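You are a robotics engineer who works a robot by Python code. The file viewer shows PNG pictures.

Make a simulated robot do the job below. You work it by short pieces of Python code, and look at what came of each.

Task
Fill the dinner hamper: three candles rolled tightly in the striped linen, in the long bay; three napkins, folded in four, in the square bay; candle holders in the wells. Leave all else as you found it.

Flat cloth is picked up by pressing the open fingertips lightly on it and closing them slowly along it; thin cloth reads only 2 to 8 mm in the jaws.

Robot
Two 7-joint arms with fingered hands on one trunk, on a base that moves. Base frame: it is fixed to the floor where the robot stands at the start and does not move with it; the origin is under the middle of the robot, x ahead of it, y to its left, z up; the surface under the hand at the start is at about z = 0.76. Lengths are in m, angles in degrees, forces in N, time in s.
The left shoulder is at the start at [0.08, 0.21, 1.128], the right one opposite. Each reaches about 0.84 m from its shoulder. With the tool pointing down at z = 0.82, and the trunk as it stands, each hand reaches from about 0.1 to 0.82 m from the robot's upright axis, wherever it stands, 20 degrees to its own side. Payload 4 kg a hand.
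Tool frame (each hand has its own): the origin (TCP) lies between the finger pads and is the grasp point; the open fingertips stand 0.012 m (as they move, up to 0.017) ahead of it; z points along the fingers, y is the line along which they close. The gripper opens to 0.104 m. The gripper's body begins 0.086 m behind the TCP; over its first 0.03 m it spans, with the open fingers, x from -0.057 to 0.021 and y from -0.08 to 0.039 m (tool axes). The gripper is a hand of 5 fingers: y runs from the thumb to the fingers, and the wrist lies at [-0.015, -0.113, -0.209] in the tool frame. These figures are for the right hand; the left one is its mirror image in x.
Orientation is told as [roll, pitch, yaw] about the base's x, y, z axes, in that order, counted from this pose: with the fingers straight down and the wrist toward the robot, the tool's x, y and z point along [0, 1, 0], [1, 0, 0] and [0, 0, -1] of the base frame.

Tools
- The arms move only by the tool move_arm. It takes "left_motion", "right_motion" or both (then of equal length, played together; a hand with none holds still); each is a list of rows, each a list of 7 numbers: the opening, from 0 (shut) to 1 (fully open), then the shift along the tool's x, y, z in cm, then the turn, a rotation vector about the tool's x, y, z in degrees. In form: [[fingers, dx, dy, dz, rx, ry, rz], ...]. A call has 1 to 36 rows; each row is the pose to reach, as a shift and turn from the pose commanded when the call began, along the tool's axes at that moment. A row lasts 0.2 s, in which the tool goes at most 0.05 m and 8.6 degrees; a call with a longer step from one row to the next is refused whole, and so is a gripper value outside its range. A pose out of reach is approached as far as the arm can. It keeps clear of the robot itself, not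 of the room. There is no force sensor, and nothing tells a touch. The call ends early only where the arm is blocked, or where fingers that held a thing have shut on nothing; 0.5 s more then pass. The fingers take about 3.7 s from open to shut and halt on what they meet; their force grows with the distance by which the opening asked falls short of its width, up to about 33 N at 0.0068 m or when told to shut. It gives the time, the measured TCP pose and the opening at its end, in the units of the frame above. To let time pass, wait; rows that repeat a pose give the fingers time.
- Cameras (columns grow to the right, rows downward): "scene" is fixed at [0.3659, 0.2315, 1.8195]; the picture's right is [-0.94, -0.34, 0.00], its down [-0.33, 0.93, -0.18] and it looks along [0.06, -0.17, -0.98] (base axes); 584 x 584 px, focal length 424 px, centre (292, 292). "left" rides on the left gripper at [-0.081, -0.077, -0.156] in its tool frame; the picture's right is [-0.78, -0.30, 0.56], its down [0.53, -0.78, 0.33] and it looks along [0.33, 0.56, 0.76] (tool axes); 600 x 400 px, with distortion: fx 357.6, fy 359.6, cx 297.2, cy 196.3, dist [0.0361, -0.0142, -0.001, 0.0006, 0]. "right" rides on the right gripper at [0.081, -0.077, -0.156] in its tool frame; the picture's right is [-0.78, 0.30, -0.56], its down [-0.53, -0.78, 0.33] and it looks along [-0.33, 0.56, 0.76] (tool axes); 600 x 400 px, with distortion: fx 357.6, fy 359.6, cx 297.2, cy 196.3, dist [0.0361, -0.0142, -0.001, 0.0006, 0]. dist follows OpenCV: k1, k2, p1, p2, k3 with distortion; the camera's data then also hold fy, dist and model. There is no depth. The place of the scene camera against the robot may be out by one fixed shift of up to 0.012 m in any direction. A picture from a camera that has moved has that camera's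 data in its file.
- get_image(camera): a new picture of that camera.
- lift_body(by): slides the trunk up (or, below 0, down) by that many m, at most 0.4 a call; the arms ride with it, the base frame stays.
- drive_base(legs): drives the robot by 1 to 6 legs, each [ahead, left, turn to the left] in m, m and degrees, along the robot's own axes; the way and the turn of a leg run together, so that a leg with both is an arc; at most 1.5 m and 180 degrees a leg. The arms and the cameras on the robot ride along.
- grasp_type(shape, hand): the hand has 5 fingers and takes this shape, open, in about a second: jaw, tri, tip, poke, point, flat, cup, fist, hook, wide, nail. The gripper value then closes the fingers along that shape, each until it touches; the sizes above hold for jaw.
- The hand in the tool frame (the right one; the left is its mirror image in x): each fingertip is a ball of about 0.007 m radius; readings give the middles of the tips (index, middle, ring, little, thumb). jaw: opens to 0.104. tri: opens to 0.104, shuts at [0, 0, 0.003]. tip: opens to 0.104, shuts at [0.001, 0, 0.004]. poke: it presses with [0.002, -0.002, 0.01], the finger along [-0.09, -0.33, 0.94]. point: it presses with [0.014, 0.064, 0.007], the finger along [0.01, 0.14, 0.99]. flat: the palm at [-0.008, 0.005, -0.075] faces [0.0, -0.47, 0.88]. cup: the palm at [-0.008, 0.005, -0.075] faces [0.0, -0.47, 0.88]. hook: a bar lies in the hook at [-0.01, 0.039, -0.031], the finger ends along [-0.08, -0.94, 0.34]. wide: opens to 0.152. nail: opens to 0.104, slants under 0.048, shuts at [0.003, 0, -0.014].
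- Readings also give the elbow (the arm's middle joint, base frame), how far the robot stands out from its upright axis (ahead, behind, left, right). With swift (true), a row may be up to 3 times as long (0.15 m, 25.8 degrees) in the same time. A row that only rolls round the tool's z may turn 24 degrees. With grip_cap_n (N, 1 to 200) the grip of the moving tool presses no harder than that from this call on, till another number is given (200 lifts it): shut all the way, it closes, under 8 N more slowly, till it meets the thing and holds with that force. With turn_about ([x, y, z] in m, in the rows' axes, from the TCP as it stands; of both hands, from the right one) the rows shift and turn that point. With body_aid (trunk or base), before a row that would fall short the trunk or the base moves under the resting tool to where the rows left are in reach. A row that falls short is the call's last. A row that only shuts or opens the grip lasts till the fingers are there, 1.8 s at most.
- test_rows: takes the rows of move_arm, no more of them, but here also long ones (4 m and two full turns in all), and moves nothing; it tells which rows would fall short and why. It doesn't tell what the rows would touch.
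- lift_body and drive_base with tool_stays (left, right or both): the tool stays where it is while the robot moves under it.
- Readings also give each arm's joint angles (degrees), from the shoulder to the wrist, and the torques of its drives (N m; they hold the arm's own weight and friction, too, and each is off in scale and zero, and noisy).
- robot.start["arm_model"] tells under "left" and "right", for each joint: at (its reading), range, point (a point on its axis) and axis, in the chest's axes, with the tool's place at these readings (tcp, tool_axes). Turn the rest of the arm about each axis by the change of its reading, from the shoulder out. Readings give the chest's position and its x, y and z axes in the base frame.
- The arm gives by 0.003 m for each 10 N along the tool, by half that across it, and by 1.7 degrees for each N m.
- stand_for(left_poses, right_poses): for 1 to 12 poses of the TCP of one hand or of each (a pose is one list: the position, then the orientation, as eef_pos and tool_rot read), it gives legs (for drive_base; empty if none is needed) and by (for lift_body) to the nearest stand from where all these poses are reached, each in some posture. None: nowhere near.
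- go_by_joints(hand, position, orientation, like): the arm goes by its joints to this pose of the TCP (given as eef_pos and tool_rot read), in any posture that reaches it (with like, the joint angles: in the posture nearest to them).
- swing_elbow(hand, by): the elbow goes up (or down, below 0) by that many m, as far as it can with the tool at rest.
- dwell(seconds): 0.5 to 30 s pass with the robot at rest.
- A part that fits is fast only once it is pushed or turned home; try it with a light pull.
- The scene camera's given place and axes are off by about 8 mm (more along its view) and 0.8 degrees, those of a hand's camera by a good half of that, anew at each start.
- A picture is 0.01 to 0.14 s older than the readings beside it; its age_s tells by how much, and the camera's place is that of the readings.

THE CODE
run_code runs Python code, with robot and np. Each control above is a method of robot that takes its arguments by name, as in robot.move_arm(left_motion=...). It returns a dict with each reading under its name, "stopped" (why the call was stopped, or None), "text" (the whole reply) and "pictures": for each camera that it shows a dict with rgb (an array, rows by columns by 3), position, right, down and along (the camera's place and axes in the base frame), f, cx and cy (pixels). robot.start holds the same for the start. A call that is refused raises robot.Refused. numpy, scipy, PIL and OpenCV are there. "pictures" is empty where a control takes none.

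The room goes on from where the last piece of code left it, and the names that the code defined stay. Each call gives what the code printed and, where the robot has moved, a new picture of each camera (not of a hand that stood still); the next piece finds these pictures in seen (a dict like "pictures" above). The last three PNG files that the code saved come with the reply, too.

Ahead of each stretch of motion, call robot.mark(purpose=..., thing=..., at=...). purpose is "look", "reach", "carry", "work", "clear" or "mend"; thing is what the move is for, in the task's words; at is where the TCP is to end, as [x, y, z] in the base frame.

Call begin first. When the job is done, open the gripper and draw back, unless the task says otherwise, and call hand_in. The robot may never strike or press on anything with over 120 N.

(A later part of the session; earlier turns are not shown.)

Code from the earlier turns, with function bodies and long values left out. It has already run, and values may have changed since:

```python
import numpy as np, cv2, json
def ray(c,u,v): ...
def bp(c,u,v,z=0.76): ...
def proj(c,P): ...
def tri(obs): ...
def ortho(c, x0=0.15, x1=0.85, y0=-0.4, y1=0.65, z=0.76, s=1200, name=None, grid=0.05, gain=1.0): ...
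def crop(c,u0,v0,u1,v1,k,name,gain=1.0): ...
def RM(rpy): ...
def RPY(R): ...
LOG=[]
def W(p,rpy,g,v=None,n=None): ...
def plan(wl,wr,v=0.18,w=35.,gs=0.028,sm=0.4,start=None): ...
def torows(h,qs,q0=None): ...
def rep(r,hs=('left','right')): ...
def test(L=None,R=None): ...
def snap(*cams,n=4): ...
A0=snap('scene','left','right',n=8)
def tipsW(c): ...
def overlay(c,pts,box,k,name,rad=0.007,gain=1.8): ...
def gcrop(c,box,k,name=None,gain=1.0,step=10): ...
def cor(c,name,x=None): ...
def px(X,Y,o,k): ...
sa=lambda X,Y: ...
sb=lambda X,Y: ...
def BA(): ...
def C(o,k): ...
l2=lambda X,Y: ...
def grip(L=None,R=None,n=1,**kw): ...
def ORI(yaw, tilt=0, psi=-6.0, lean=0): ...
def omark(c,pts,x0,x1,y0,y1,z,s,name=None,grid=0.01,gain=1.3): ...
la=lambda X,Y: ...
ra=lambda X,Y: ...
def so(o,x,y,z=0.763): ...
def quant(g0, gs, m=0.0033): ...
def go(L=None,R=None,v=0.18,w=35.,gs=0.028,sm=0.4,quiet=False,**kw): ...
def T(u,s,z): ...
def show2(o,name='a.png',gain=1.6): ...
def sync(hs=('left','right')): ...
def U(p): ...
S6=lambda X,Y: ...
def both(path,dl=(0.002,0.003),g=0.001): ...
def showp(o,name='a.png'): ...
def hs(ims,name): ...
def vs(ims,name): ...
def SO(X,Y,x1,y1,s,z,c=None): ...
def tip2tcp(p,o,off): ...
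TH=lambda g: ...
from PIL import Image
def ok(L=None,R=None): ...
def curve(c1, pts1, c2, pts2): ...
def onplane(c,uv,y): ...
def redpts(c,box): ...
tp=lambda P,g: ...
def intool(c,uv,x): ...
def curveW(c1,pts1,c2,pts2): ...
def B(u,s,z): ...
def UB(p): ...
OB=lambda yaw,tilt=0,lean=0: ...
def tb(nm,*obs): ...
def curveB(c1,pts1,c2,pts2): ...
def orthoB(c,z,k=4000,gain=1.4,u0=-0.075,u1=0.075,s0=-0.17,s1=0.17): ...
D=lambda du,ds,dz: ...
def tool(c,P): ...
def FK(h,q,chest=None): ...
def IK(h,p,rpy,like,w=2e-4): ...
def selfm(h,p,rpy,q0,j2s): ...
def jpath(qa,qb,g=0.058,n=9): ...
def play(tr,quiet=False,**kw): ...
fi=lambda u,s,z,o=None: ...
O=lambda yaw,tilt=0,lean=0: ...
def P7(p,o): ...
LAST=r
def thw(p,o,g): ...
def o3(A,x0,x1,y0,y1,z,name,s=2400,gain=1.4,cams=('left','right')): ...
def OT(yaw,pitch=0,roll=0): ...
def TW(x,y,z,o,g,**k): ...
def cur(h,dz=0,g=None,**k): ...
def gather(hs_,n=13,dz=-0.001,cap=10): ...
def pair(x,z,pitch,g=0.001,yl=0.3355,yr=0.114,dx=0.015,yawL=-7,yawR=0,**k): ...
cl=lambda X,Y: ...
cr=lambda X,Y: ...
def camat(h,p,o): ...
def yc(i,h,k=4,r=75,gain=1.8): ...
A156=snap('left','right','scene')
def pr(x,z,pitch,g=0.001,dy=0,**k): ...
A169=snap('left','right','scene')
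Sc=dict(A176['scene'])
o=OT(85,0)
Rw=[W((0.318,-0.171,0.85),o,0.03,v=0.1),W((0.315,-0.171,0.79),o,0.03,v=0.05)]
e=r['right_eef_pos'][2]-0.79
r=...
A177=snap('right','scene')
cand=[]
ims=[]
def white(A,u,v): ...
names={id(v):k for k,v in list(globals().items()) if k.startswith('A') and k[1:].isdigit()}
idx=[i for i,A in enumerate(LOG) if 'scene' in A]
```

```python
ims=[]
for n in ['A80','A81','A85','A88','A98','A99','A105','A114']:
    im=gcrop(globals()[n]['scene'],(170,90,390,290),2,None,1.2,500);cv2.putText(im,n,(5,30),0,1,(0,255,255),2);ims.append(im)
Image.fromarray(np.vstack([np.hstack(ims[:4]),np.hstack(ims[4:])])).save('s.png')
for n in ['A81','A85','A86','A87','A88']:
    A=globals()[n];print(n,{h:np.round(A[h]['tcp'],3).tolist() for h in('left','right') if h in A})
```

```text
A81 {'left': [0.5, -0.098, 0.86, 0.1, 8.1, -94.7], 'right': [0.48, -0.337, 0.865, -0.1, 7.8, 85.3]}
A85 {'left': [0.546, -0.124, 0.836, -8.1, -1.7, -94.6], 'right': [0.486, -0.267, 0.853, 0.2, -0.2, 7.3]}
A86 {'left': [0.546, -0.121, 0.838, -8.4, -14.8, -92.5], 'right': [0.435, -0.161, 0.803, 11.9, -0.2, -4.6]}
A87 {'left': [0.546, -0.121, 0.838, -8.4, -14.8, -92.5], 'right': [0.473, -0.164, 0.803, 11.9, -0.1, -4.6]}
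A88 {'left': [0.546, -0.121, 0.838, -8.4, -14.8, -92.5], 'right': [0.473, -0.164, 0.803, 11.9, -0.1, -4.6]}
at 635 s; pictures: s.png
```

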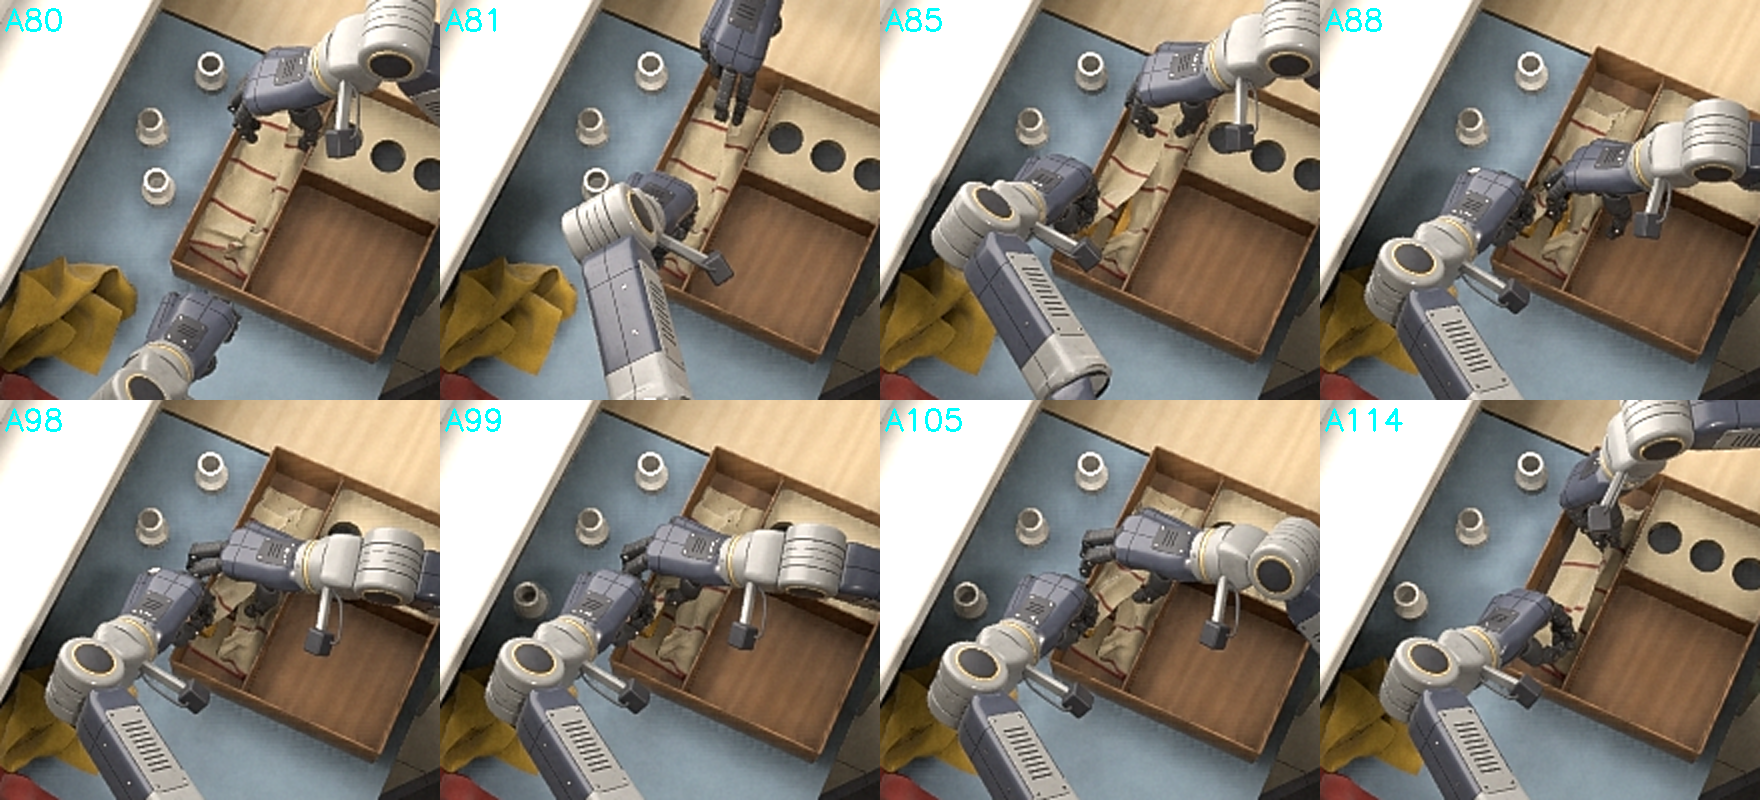

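```python
from scipy.ndimage import map_coordinates,gaussian_filter
from scipy.optimize import minimize
th=np.linspace(0,2*np.pi,48,endpoint=False)
def circ(x,y,z,r): return np.c_[x+r*np.cos(th),y+r*np.sin(th),np.full_like(th,z)]
def samp(g,c,P):
    uv=proj(c,P);return map_coordinates(g,[uv[:,1],uv[:,0]],order=1,mode='nearest')
def hscore(g,c,x,y,h,rn,rb,hb,d=0.0008):
    s=(samp(g,c,circ(x,y,h,rn-d))-samp(g,c,circ(x,y,h,rn+d))).mean()+(samp(g,c,circ(x,y,h,rn-0.0035+d))-samp(g,c,circ(x,y,h,rn-0.0035-d))).mean()
    v=np.array(c['position'])[:2]-[x,y];m=(np.cos(th)*v[0]+np.sin(th)*v[1])>0
    s+=(samp(g,c,circ(x,y,hb,rb-d))-samp(g,c,circ(x,y,hb,rb+d)))[m].mean()
    s+=0.7*np.abs(samp(g,c,circ(x,y,0.761,rb-d))-samp(g,c,circ(x,y,0.761,rb+d)))[m].mean()
    return s
views=[(166,'left',(396,68)),(110,'right',(267.5,157)),(119,'right',(237.5,141)),(105,'right',(286,82)),(124,'right',(504,105)),(126,'right',(499,75)),(127,'right',(541,116))]
views[0]=(166,'left',(389.5,62))
ims=[]
for i,h,(u,v) in views:
    c=LOG[i][h];g=gaussian_filter(c['rgb'].astype(float).mean(-1),0.7);best=None
    for h0 in(0.797,0.801,0.805):
        p=bp(c,u,v,h0)
        f=lambda q:-hscore(g,c,*(q/1000))
        s=minimize(f,np.array([p[0],p[1],h0,0.015,0.021,0.775])*1000,method='Nelder-Mead',options=dict(initial_simplex=np.array([p[0],p[1],h0,0.015,0.021,0.775])*1000+np.vstack([np.zeros(6),np.eye(6)*1.0]),maxiter=1500,xatol=.02,fatol=.01))
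        if best is None or s.fun<best.fun: best=s
    q=best.x/1000;print(i,h,np.round(q,4),round(best.fun,1))
    u0=int(np.clip(u-60,0,480));v0=int(np.clip(v-45,0,280));im=gcrop(c,(u0,v0,u0+120,v0+120),4,None,1.1,500)
    for z,rr in((q[2],q[3]),(q[5],q[4]),(0.761,q[4])):
        for a in proj(c,circ(q[0],q[1],z,rr)): cv2.circle(im,(int((a[0]-u0+.5)*4),int((a[1]-v0+.5)*4)),1,(255,0,0),-1)
    ims.append(im)
ims.append(np.zeros_like(ims[0]));Image.fromarray(np.vstack([np.hstack(ims[:4]),np.hstack(ims[4:])])).save('c.png')
```

```text
166 left [ 0.7102 -0.1271  0.8024  0.0165  0.0231  0.7753] -69.3
110 right [ 0.6576 -0.2441  0.8013  0.0161  0.0225  0.7747] -125.3
119 right [ 0.6064 -0.2328  0.8415  0.0129  0.0173  0.8214] -169.3
105 right [ 0.6397 -0.2397  0.8124  0.0151  0.0208  0.7879] -129.5
124 right [ 0.5848 -0.307   0.8514  0.0126  0.0169  0.8316] -231.9
126 right [ 0.6194 -0.3492  0.8022  0.0165  0.0229  0.775 ] -173.1
127 right [ 0.6158 -0.3478  0.8052  0.0163  0.0224  0.7782] -158.4
at 635 s; pictures: c.png
```

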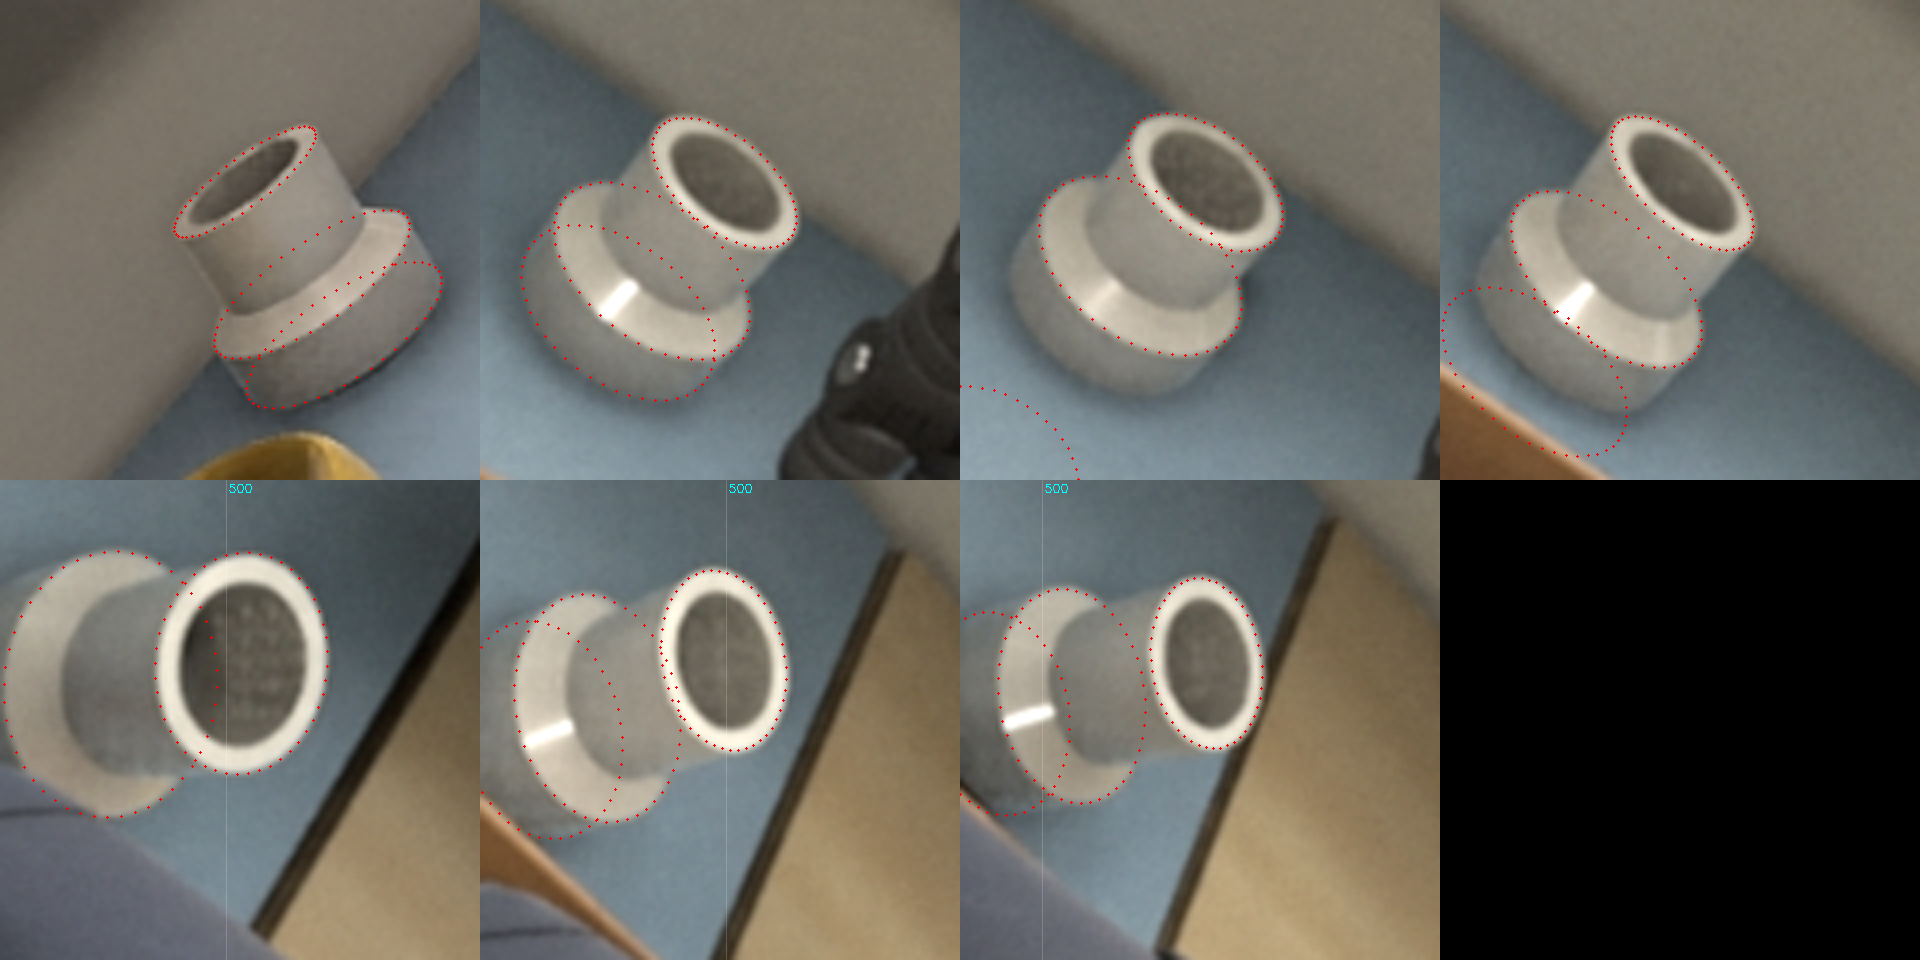

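```python
WL=[(0.415,-0.3085),(0.3555,-0.3041),(0.2957,-0.2994)]
cand=[]
for i,A in enumerate(LOG):
    for h in('left','right'):
        if h in A:
            c=A[h];g=None
            for j,(x,y) in enumerate(WL):
                d=np.array([x,y,0.796])-np.array(c['position'])
                uv=proj(c,circ(x,y,0.796,0.03))
                if d@np.array(c['along'])>0.05 and uv.min()>0 and uv[:,0].max()<599 and uv[:,1].max()<399:
                    if g is None: g=c['rgb'].astype(float).mean(-1)
                    a,b=samp(g,c,circ(x,y,0.796,0.028)),samp(g,c,circ(x,y,0.796,0.017))
                    if np.percentile(a-b,20)>15: cand.append((round(float(np.linalg.norm(d)),3),j,i,h))
cand.sort();print(cand[:30])
ims=[]
for d,j,i,h in cand[:12]:
    c=LOG[i][h];g=gaussian_filter(c['rgb'].astype(float).mean(-1),0.7)
    f=lambda q:-(samp(g,c,circ(q[0]/1e3,q[1]/1e3,0.796,q[2]/1e3+0.0008))-samp(g,c,circ(q[0]/1e3,q[1]/1e3,0.796,q[2]/1e3-0.0008))).mean()
    x0=np.array([*WL[j],0.024])*1e3
    s=minimize(f,x0,method='Nelder-Mead',options=dict(initial_simplex=x0+np.vstack([np.zeros(3),np.eye(3)*1.5])))
    print(j,i,h,np.round(s.x,1),round(s.fun),np.round(c['position'],3))
    u,v=proj(c,np.array([*WL[j],0.796]));u0=int(np.clip(u-75,0,450));v0=int(np.clip(v-75,0,250));ims.append(gcrop(c,(u0,v0,u0+150,v0+150),2,None,1.5,500))
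while len(ims)<12: ims.append(np.zeros((300,300,3),np.uint8))
Image.fromarray(np.vstack([np.hstack(ims[:6]),np.hstack(ims[6:])])).save('c.png')
c=A177['scene'];g=gaussian_filter(A169['scene']['rgb'].astype(float).mean(-1),0.5)
for j in range(3):
    f=lambda q:-(samp(g,c,circ(q[0]/1e3,q[1]/1e3,0.796,q[2]/1e3+0.002))-samp(g,c,circ(q[0]/1e3,q[1]/1e3,0.796,q[2]/1e3-0.002))).mean()
    x0=np.array([WL[j][0]+0.011,WL[j][1]-0.008,0.024])*1e3
    print('scene',np.round(minimize(f,x0,method='Nelder-Mead',options=dict(initial_simplex=x0+np.vstack([np.zeros(3),np.eye(3)*1.5]))).x,1))
gcrop(A156['left'],(0,0,600,200),3,'d.png',1.2,20)
```

```text
[(0.175, 0, 91, 'right'), (0.178, 0, 90, 'right'), (0.196, 0, 92, 'right'), (0.246, 0, 89, 'right'), (0.25, 1, 89, 'right'), (0.374, 1, 124, 'left'), (0.381, 1, 123, 'left'), (0.384, 1, 122, 'left'), (0.385, 1, 115, 'left'), (0.385, 1, 119, 'left'), (0.385, 1, 120, 'left'), (0.393, 0, 125, 'left'), (0.4, 1, 125, 'left'), (0.403, 2, 122, 'left'), (0.415, 2, 125, 'left'), (0.457, 1, 128, 'left')]
0 91 right [ 415.2 -314.7   23.4] -87 [ 0.412 -0.404  0.943]
0 90 right [ 415.2 -314.9   23.4] -85 [ 0.412 -0.408  0.944]
0 92 right [ 415.2 -314.4   23.3] -84 [ 0.42  -0.396  0.971]
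0 89 right [ 415.5 -313.1   23.3] -72 [ 0.394 -0.385  1.029]
1 89 right [ 354.8 -308.1   23.4] -87 [ 0.394 -0.385  1.029]
1 124 left [ 358.7 -309.9   23.3] -48 [ 0.493 -0.011  0.984]
1 123 left [ 357.9 -310.6   23.4] -47 [ 0.478 -0.004  0.995]
1 122 left [ 357.1 -310.7   23.4] -49 [0.474 0.    0.998]
1 115 left [ 356.1 -311.2   23.4] -53 [0.484 0.006 0.984]
1 119 left [ 356.1 -311.2   23.4] -50 [0.484 0.006 0.984]
1 120 left [ 356.1 -311.2   23.4] -49 [0.484 0.006 0.984]
0 125 left [ 418.1 -315.1   23.4] -42 [0.453 0.006 1.029]
scene [ 422.5 -320.9   22.6]
scene [ 363.  -315.4   22.6]
scene [ 303.  -309.8   22.7]
at 635 s; pictures: c.png, d.png
```

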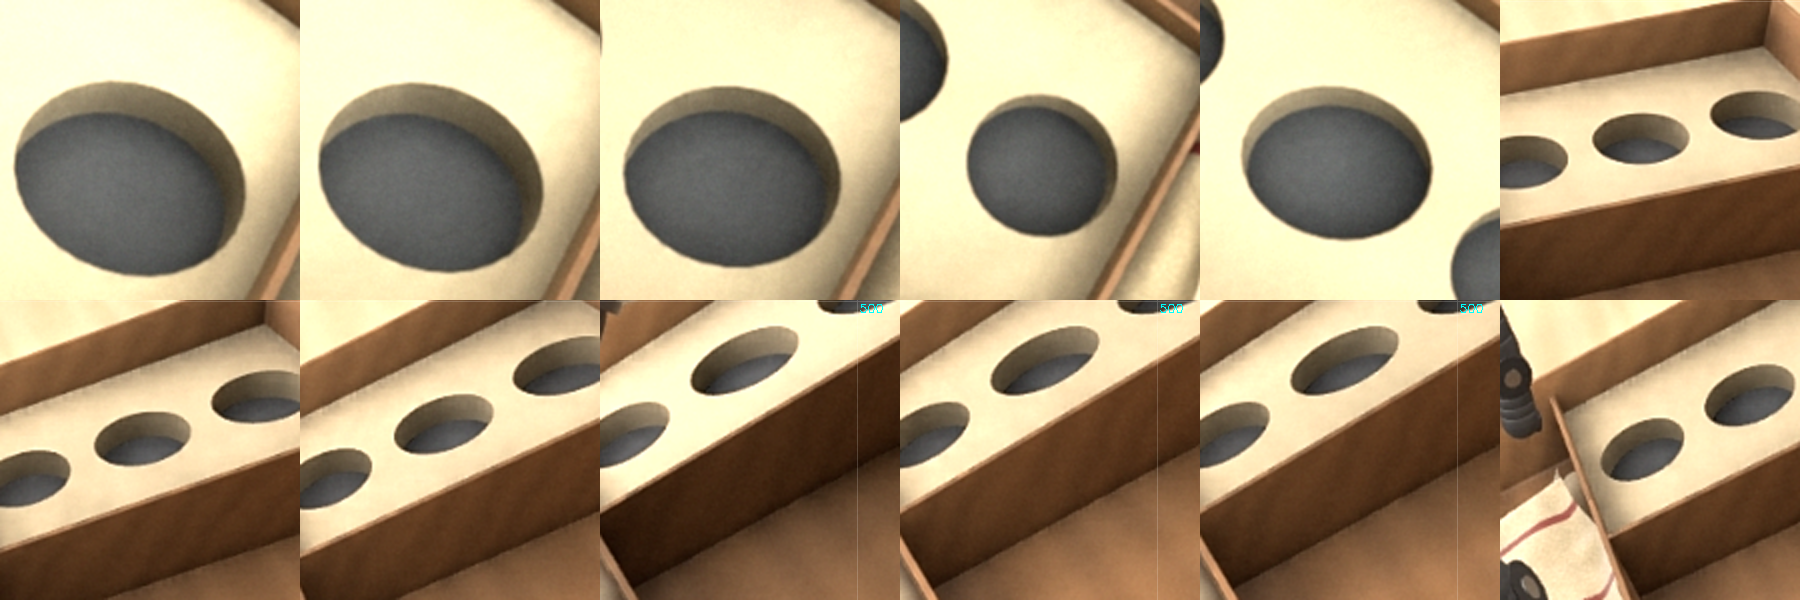

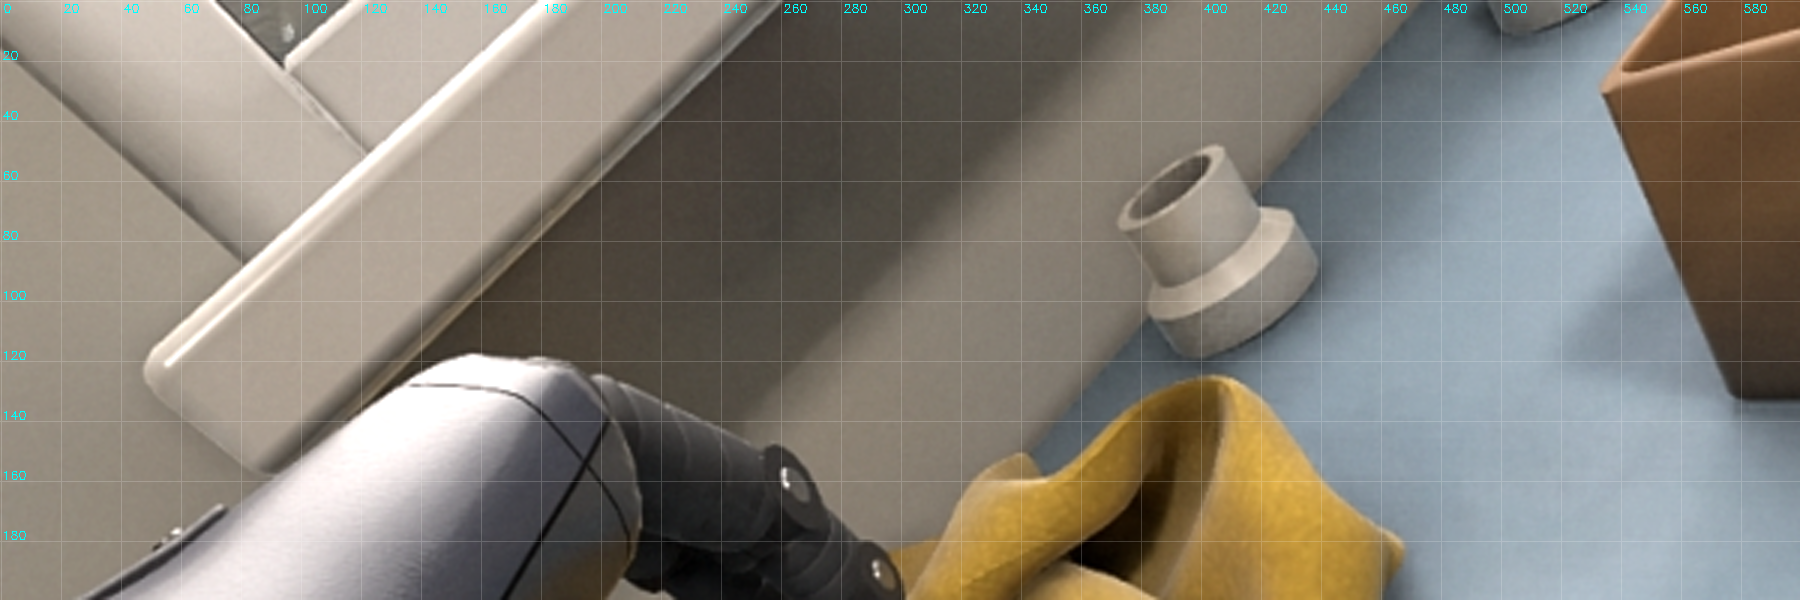

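```python
Image.fromarray(np.hstack([gcrop(A156['right'],(335,15,455,135),5,None,1.0,10),gcrop(A156['left'],(30,80,150,200),5,None,1.0,10),gcrop(A169['scene'],(130,200,190,260),10,None,0.9,10)])).save('c.png')
a=ortho(A0['scene'],0.24,0.6,-0.42,-0.02,0.81,2000,None,0.02,1.3);b=ortho(A169['scene'],0.24,0.6,-0.42,-0.02,0.81,2000,None,0.02,1.3)
Image.fromarray(np.hstack([a,b])).save('s.png')
print('wall',[np.round(bp(A156['left'],u,v,0.761),4) for u,v in[(345,150),(383,105),(420,62),(472,0)]])
```

```text
wall [array([ 0.754 , -0.0672,  0.761 ]), array([ 0.7512, -0.1291,  0.761 ]), array([ 0.7471, -0.1919,  0.761 ]), array([ 0.7433, -0.2909,  0.761 ])]
at 635 s; pictures: c.png, s.png
```

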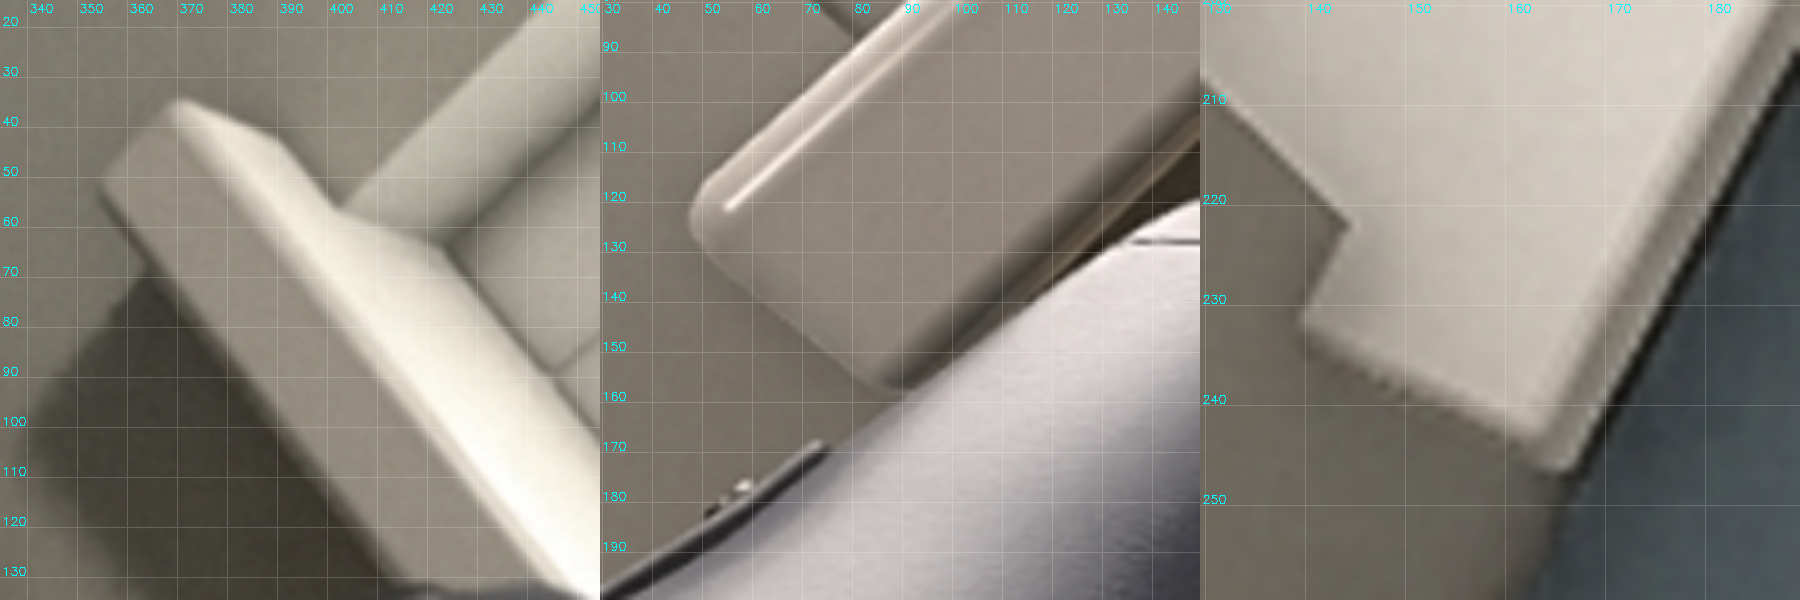

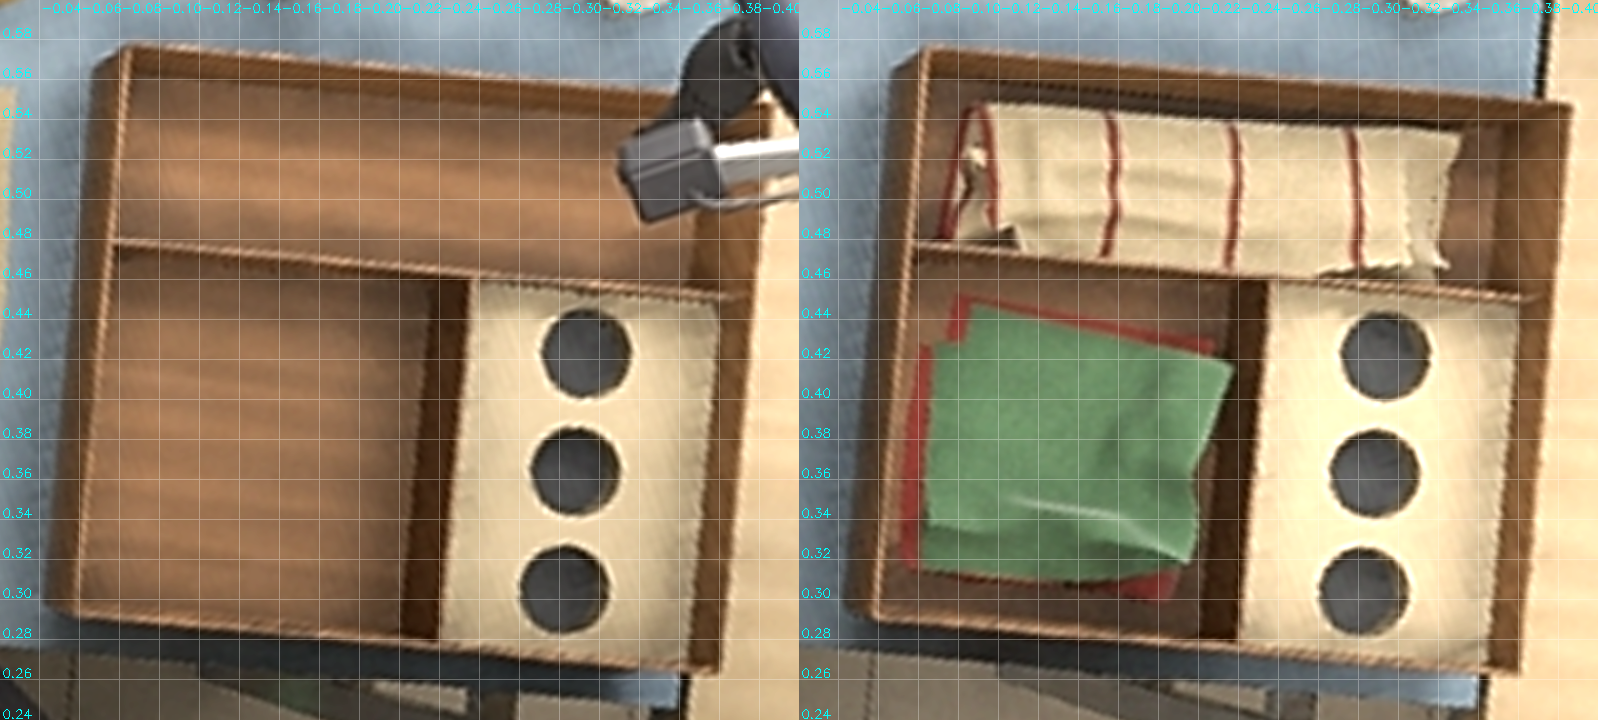

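```python
print(tri([(A156['right'],370.5,36),(A156['left'],51,121)]),tri([(A156['right'],355,52),(A156['left'],89,157)]))
print([np.round(bp(A169['scene'],u,v,0.925),3) for u,v in[(165,245),(190,198),(300,0)]])
for nm,px in (('H1',(212.7,186.5)),('H2',(244.6,149)),('H3',(274.8,121.2))): print(nm,np.round(bp(A177['scene'],*px,0.802),4))
for ro in (20,-20):
    R=RM(OT(85,0,ro));print(ro,np.round(R,2).T, OT(85,0,ro))
print(robot.start['arm_model']['right']['range'])
print(LAST['right_elbow'])
```

```text
(array([0.7186, 0.0829, 0.932 ]), [0.0007416230372959156, 0.0007416230372959996]) (array([0.7232, 0.0854, 0.9063]), [0.0005618799274793099, 0.0005618799274794719])
[array([0.718, 0.073, 0.925]), array([ 0.707, -0.047,  0.925]), array([ 0.647, -0.614,  0.925])]
H1 [ 0.7111 -0.1332  0.802 ]
H2 [ 0.6712 -0.2576  0.802 ]
H3 [ 0.6245 -0.3584  0.802 ]
20 [[-0.94  0.08  0.34]
 [ 0.09  1.    0.  ]
 [-0.34  0.03 -0.94]] [20.  0. 85.]
-20 [[-0.94  0.08 -0.34]
 [ 0.09  1.    0.  ]
 [ 0.34 -0.03 -0.94]] [-20.   0.  85.]
[[-107.0, 107.0], [-66.0, 124.0], [-147.0, 147.0], [2.0, 147.0], [-164.0, 164.0], [-115.0, 115.0], [-172.0, 172.0]]
[0.021, -0.276, 0.952]
at 635 s; pictures: none, as the robot has not moved
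```

```python
robot.mark(purpose='clear',thing='napkin stack',at=[0.366,-0.183,0.875])
r=go(None,[W((0.316,-0.171,0.84),OT(85,0),0.03,v=0.08),W((0.366,-0.183,0.875),OT(82,-4,-4),0.036,v=0.12)],sm=0.4)
A178=snap('right','scene');gcrop(A178['right'],(0,0,600,400),2,'c.png',1.6,50);gcrop(A178['scene'],(295,180,395,275),10,'s.png',1.6,10)
o1=OT(85,0,-40);H1=np.array([0.703,-0.125,0.7915])
Rw=[W((0.56,-0.125,0.885),OT(85,0,-32),0.056),W((0.64,-0.12,0.84),o1,0.056),W((0.665,-0.122,0.808),o1,0.056),W((0.701,-0.125,0.794),o1,0.056),W((0.65,-0.125,0.83),o1,0.03),W((0.58,-0.17,0.875),o1,0.03),W((0.413,-0.314,0.875),o1,0.03),W((0.413,-0.314,0.815),o1,0.03)]
for k in range(1,len(Rw)+1):
    try: print(k,ok(None,Rw[:k]))
    except Exception as e: print(k,e)
```

```text
right pos [ 0.3661 -0.1844  0.8746] rot [-4.1, -3.9, 82.1] gap 0.0364 err mm [ 0.1 -1.4 -0.4] 
   J [89.9, 62.8, -73.3, 92.9, 103.4, -97.2, -79.9] T [-0.28, 7.61, 4.8, 1.88, 0.63, 0.3, -0.08]
t 637.0 stopped None
1 OK
2 OK
3 OK
4 OK
5 OK
6 OK
7 OK
8 OK
at 637 s; pictures: scene, right, c.png, s.png
```

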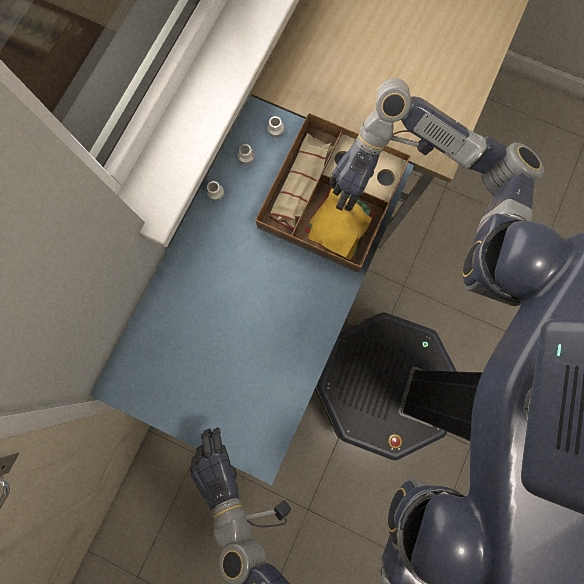

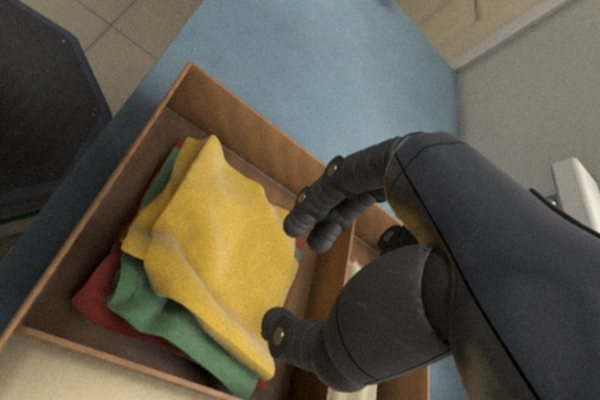

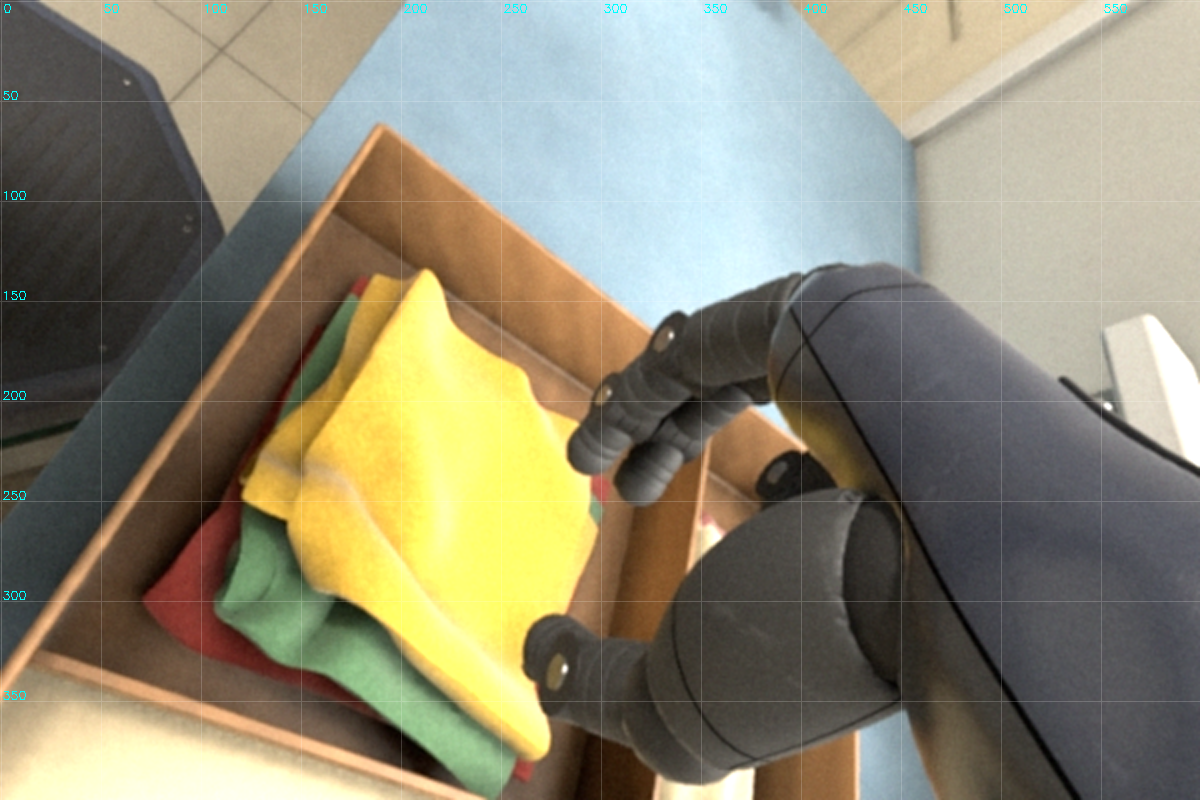

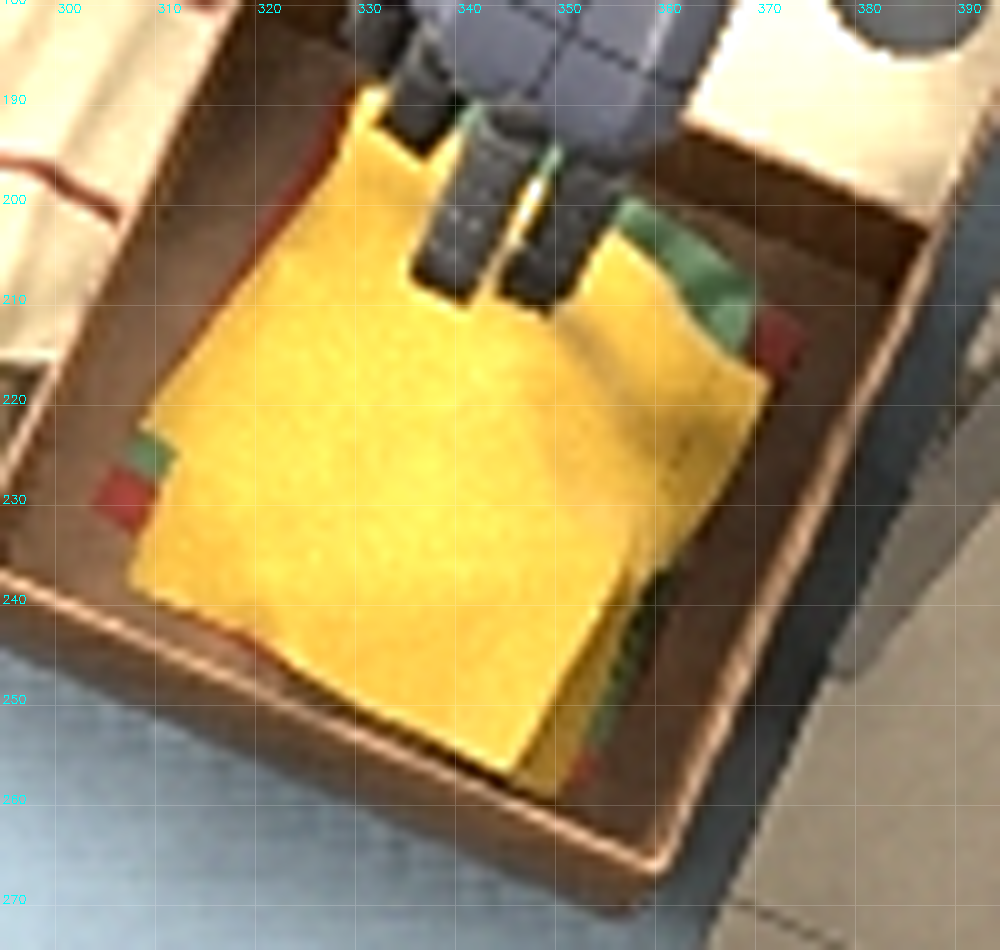

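```python
print(tri([(A178['right'],120,249),(Sc,371.5,217.5)]),tri([(A178['right'],163,297),(Sc,360.5,207.5)]))
robot.mark(purpose='reach',thing='candle holder 1',at=[0.701,-0.125,0.794])
r=go(None,[W((0.56,-0.125,0.885),OT(85,0,-32),0.056),W((0.635,-0.12,0.845),o1,0.056),W((0.662,-0.122,0.81),o1,0.056,v=0.08)],v=0.18,w=40)
A179=snap('right','scene');gcrop(A179['right'],(0,0,600,400),2,'c.png',1.4,50);print(tipsW(A179['right']))
```

```text
(array([ 0.294 , -0.185 ,  0.7994]), [0.0011606098344784702, 0.0011606098344785678]) (array([ 0.3279, -0.2019,  0.7973]), [0.0007656612118257392, 0.0007656612118258709])
right pos [ 0.6623 -0.1233  0.809 ] rot [-40.0, 0.2, 85.1] gap 0.0546 err mm [ 0.3 -1.3 -1. ] 
   J [49.8, 58.3, -65.1, 57.5, 92.1, -56.5, -111.7] T [-0.2, 9.91, 4.77, 3.77, 0.64, 0.47, 0.01]
t 640.0 stopped None
[[ 0.6606 -0.0884  0.7998]
 [ 0.6734 -0.0892  0.8107]
 [ 0.6447 -0.1277  0.868 ]
 [ 0.6495 -0.13    0.8796]
 [ 0.6616 -0.1598  0.8069]]
at 640 s; pictures: scene, right, c.png
```

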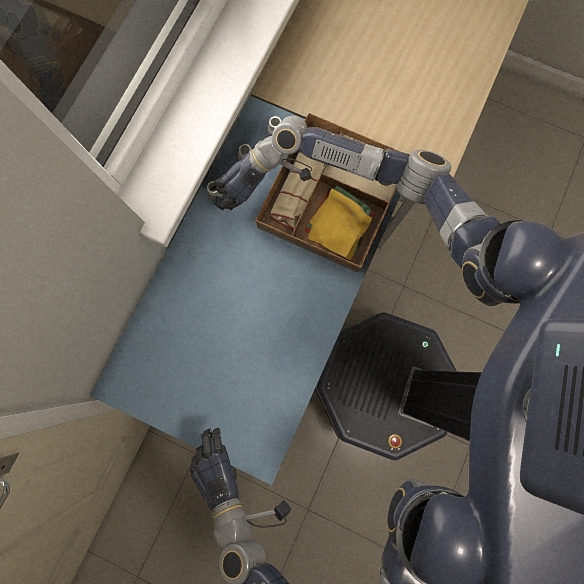

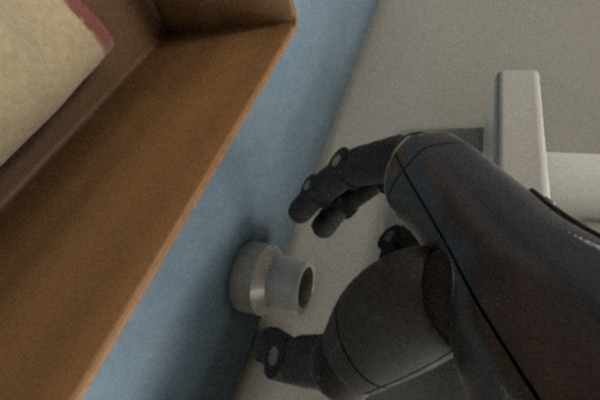

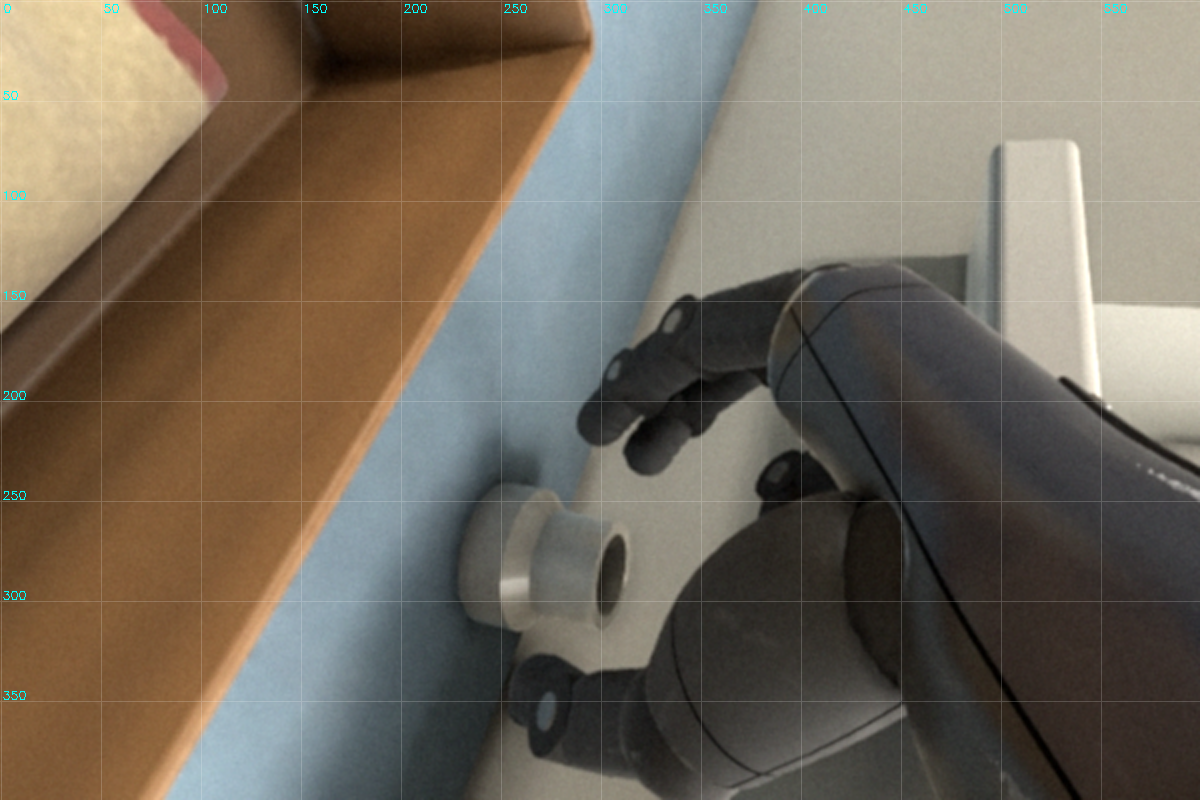

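```python
def ovl(c,circs,box,k=6,gain=1.8,name='c.png',tips=True):
    u0,v0,u1,v1=box;im=gcrop(c,box,k,None,gain,20)
    for P in circs:
        for a in proj(c,P): cv2.circle(im,(int((a[0]-u0+.5)*k),int((a[1]-v0+.5)*k)),1,(255,0,0),-1)
    if tips and 'tips' in c:
        for t in tipsW(c)[[0,1,4]]:
            a=proj(c,t);d=(t-np.array(c['position']))@np.array(c['along'])
            cv2.circle(im,(int((a[0]-u0+.5)*k),int((a[1]-v0+.5)*k)),int(0.007/d*358*k),(0,255,0),1)
    if name: Image.fromarray(im).save(name)
    return im
c=A179['right']
print([np.round(bp(c,306,286.5,z),4) for z in (0.801,0.802,0.803)])
p=bp(c,306,286.5,0.802)
ovl(c,[circ(p[0],p[1],0.802,0.016),circ(p[0],p[1],0.775,0.0225),circ(p[0],p[1],0.761,0.0225)],(210,180,360,390),5);
print(tri([(c,306,286.5),(A156['left'],389.5,62)]))
```

```text
[array([ 0.7101, -0.1193,  0.801 ]), array([ 0.7072, -0.1202,  0.802 ]), array([ 0.7043, -0.1211,  0.803 ])]
(array([ 0.7033, -0.1216,  0.8043]), [0.0008628911892379207, 0.000862891189237723])
at 640 s; pictures: c.png
```

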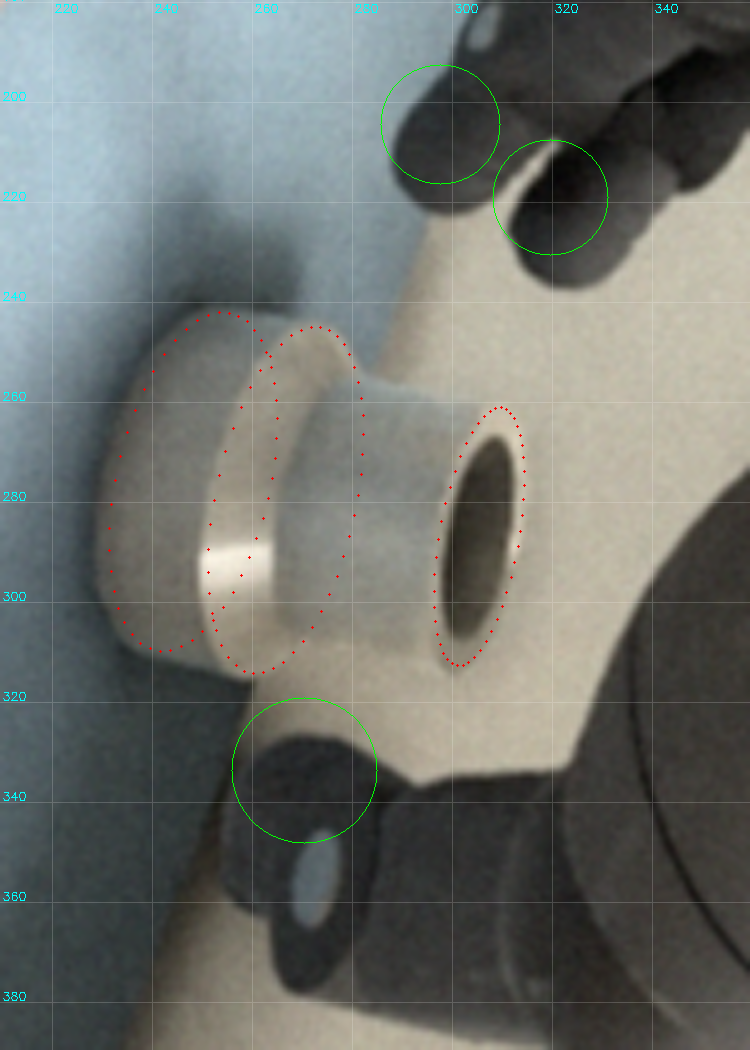

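```python
def fixR(c):
    c=dict(c);c['position']=np.array(c['position'])-0.0018*np.array(c['right'])-0.0035*np.array(c['down']);return c
cc=fixR(c);print([np.round(bp(cc,306,286.5,z),4) for z in (0.801,0.802,0.803,0.804)])
r=go(None,[W((0.684,-0.1195,0.798),o1,0.056,v=0.06),W((0.701,-0.1195,0.7945),o1,0.056,v=0.04)],sm=0.2)
A180=snap('right');c=fixR(A180['right']);ovl(c,[circ(0.703,-0.1195,0.802,0.016),circ(0.703,-0.1195,0.775,0.0225),circ(0.703,-0.1195,0.761,0.0225)],(200,170,370,390),5);
```

```text
[array([ 0.702 , -0.1187,  0.801 ]), array([ 0.6991, -0.1196,  0.802 ]), array([ 0.6962, -0.1205,  0.803 ]), array([ 0.6933, -0.1214,  0.804 ])]
right pos [ 0.7014 -0.121   0.7936] rot [-40.0, 0.2, 85.1] gap 0.0546 err mm [ 0.4 -1.5 -0.9] 
   J [39.9, 61.1, -60.5, 42.2, 95.6, -55.7, -119.5] T [-0.52, 12.09, 4.18, 3.45, 0.67, 0.35, -0.04]
t 641.6 stopped None
at 642 s; pictures: scene, right, c.png
```

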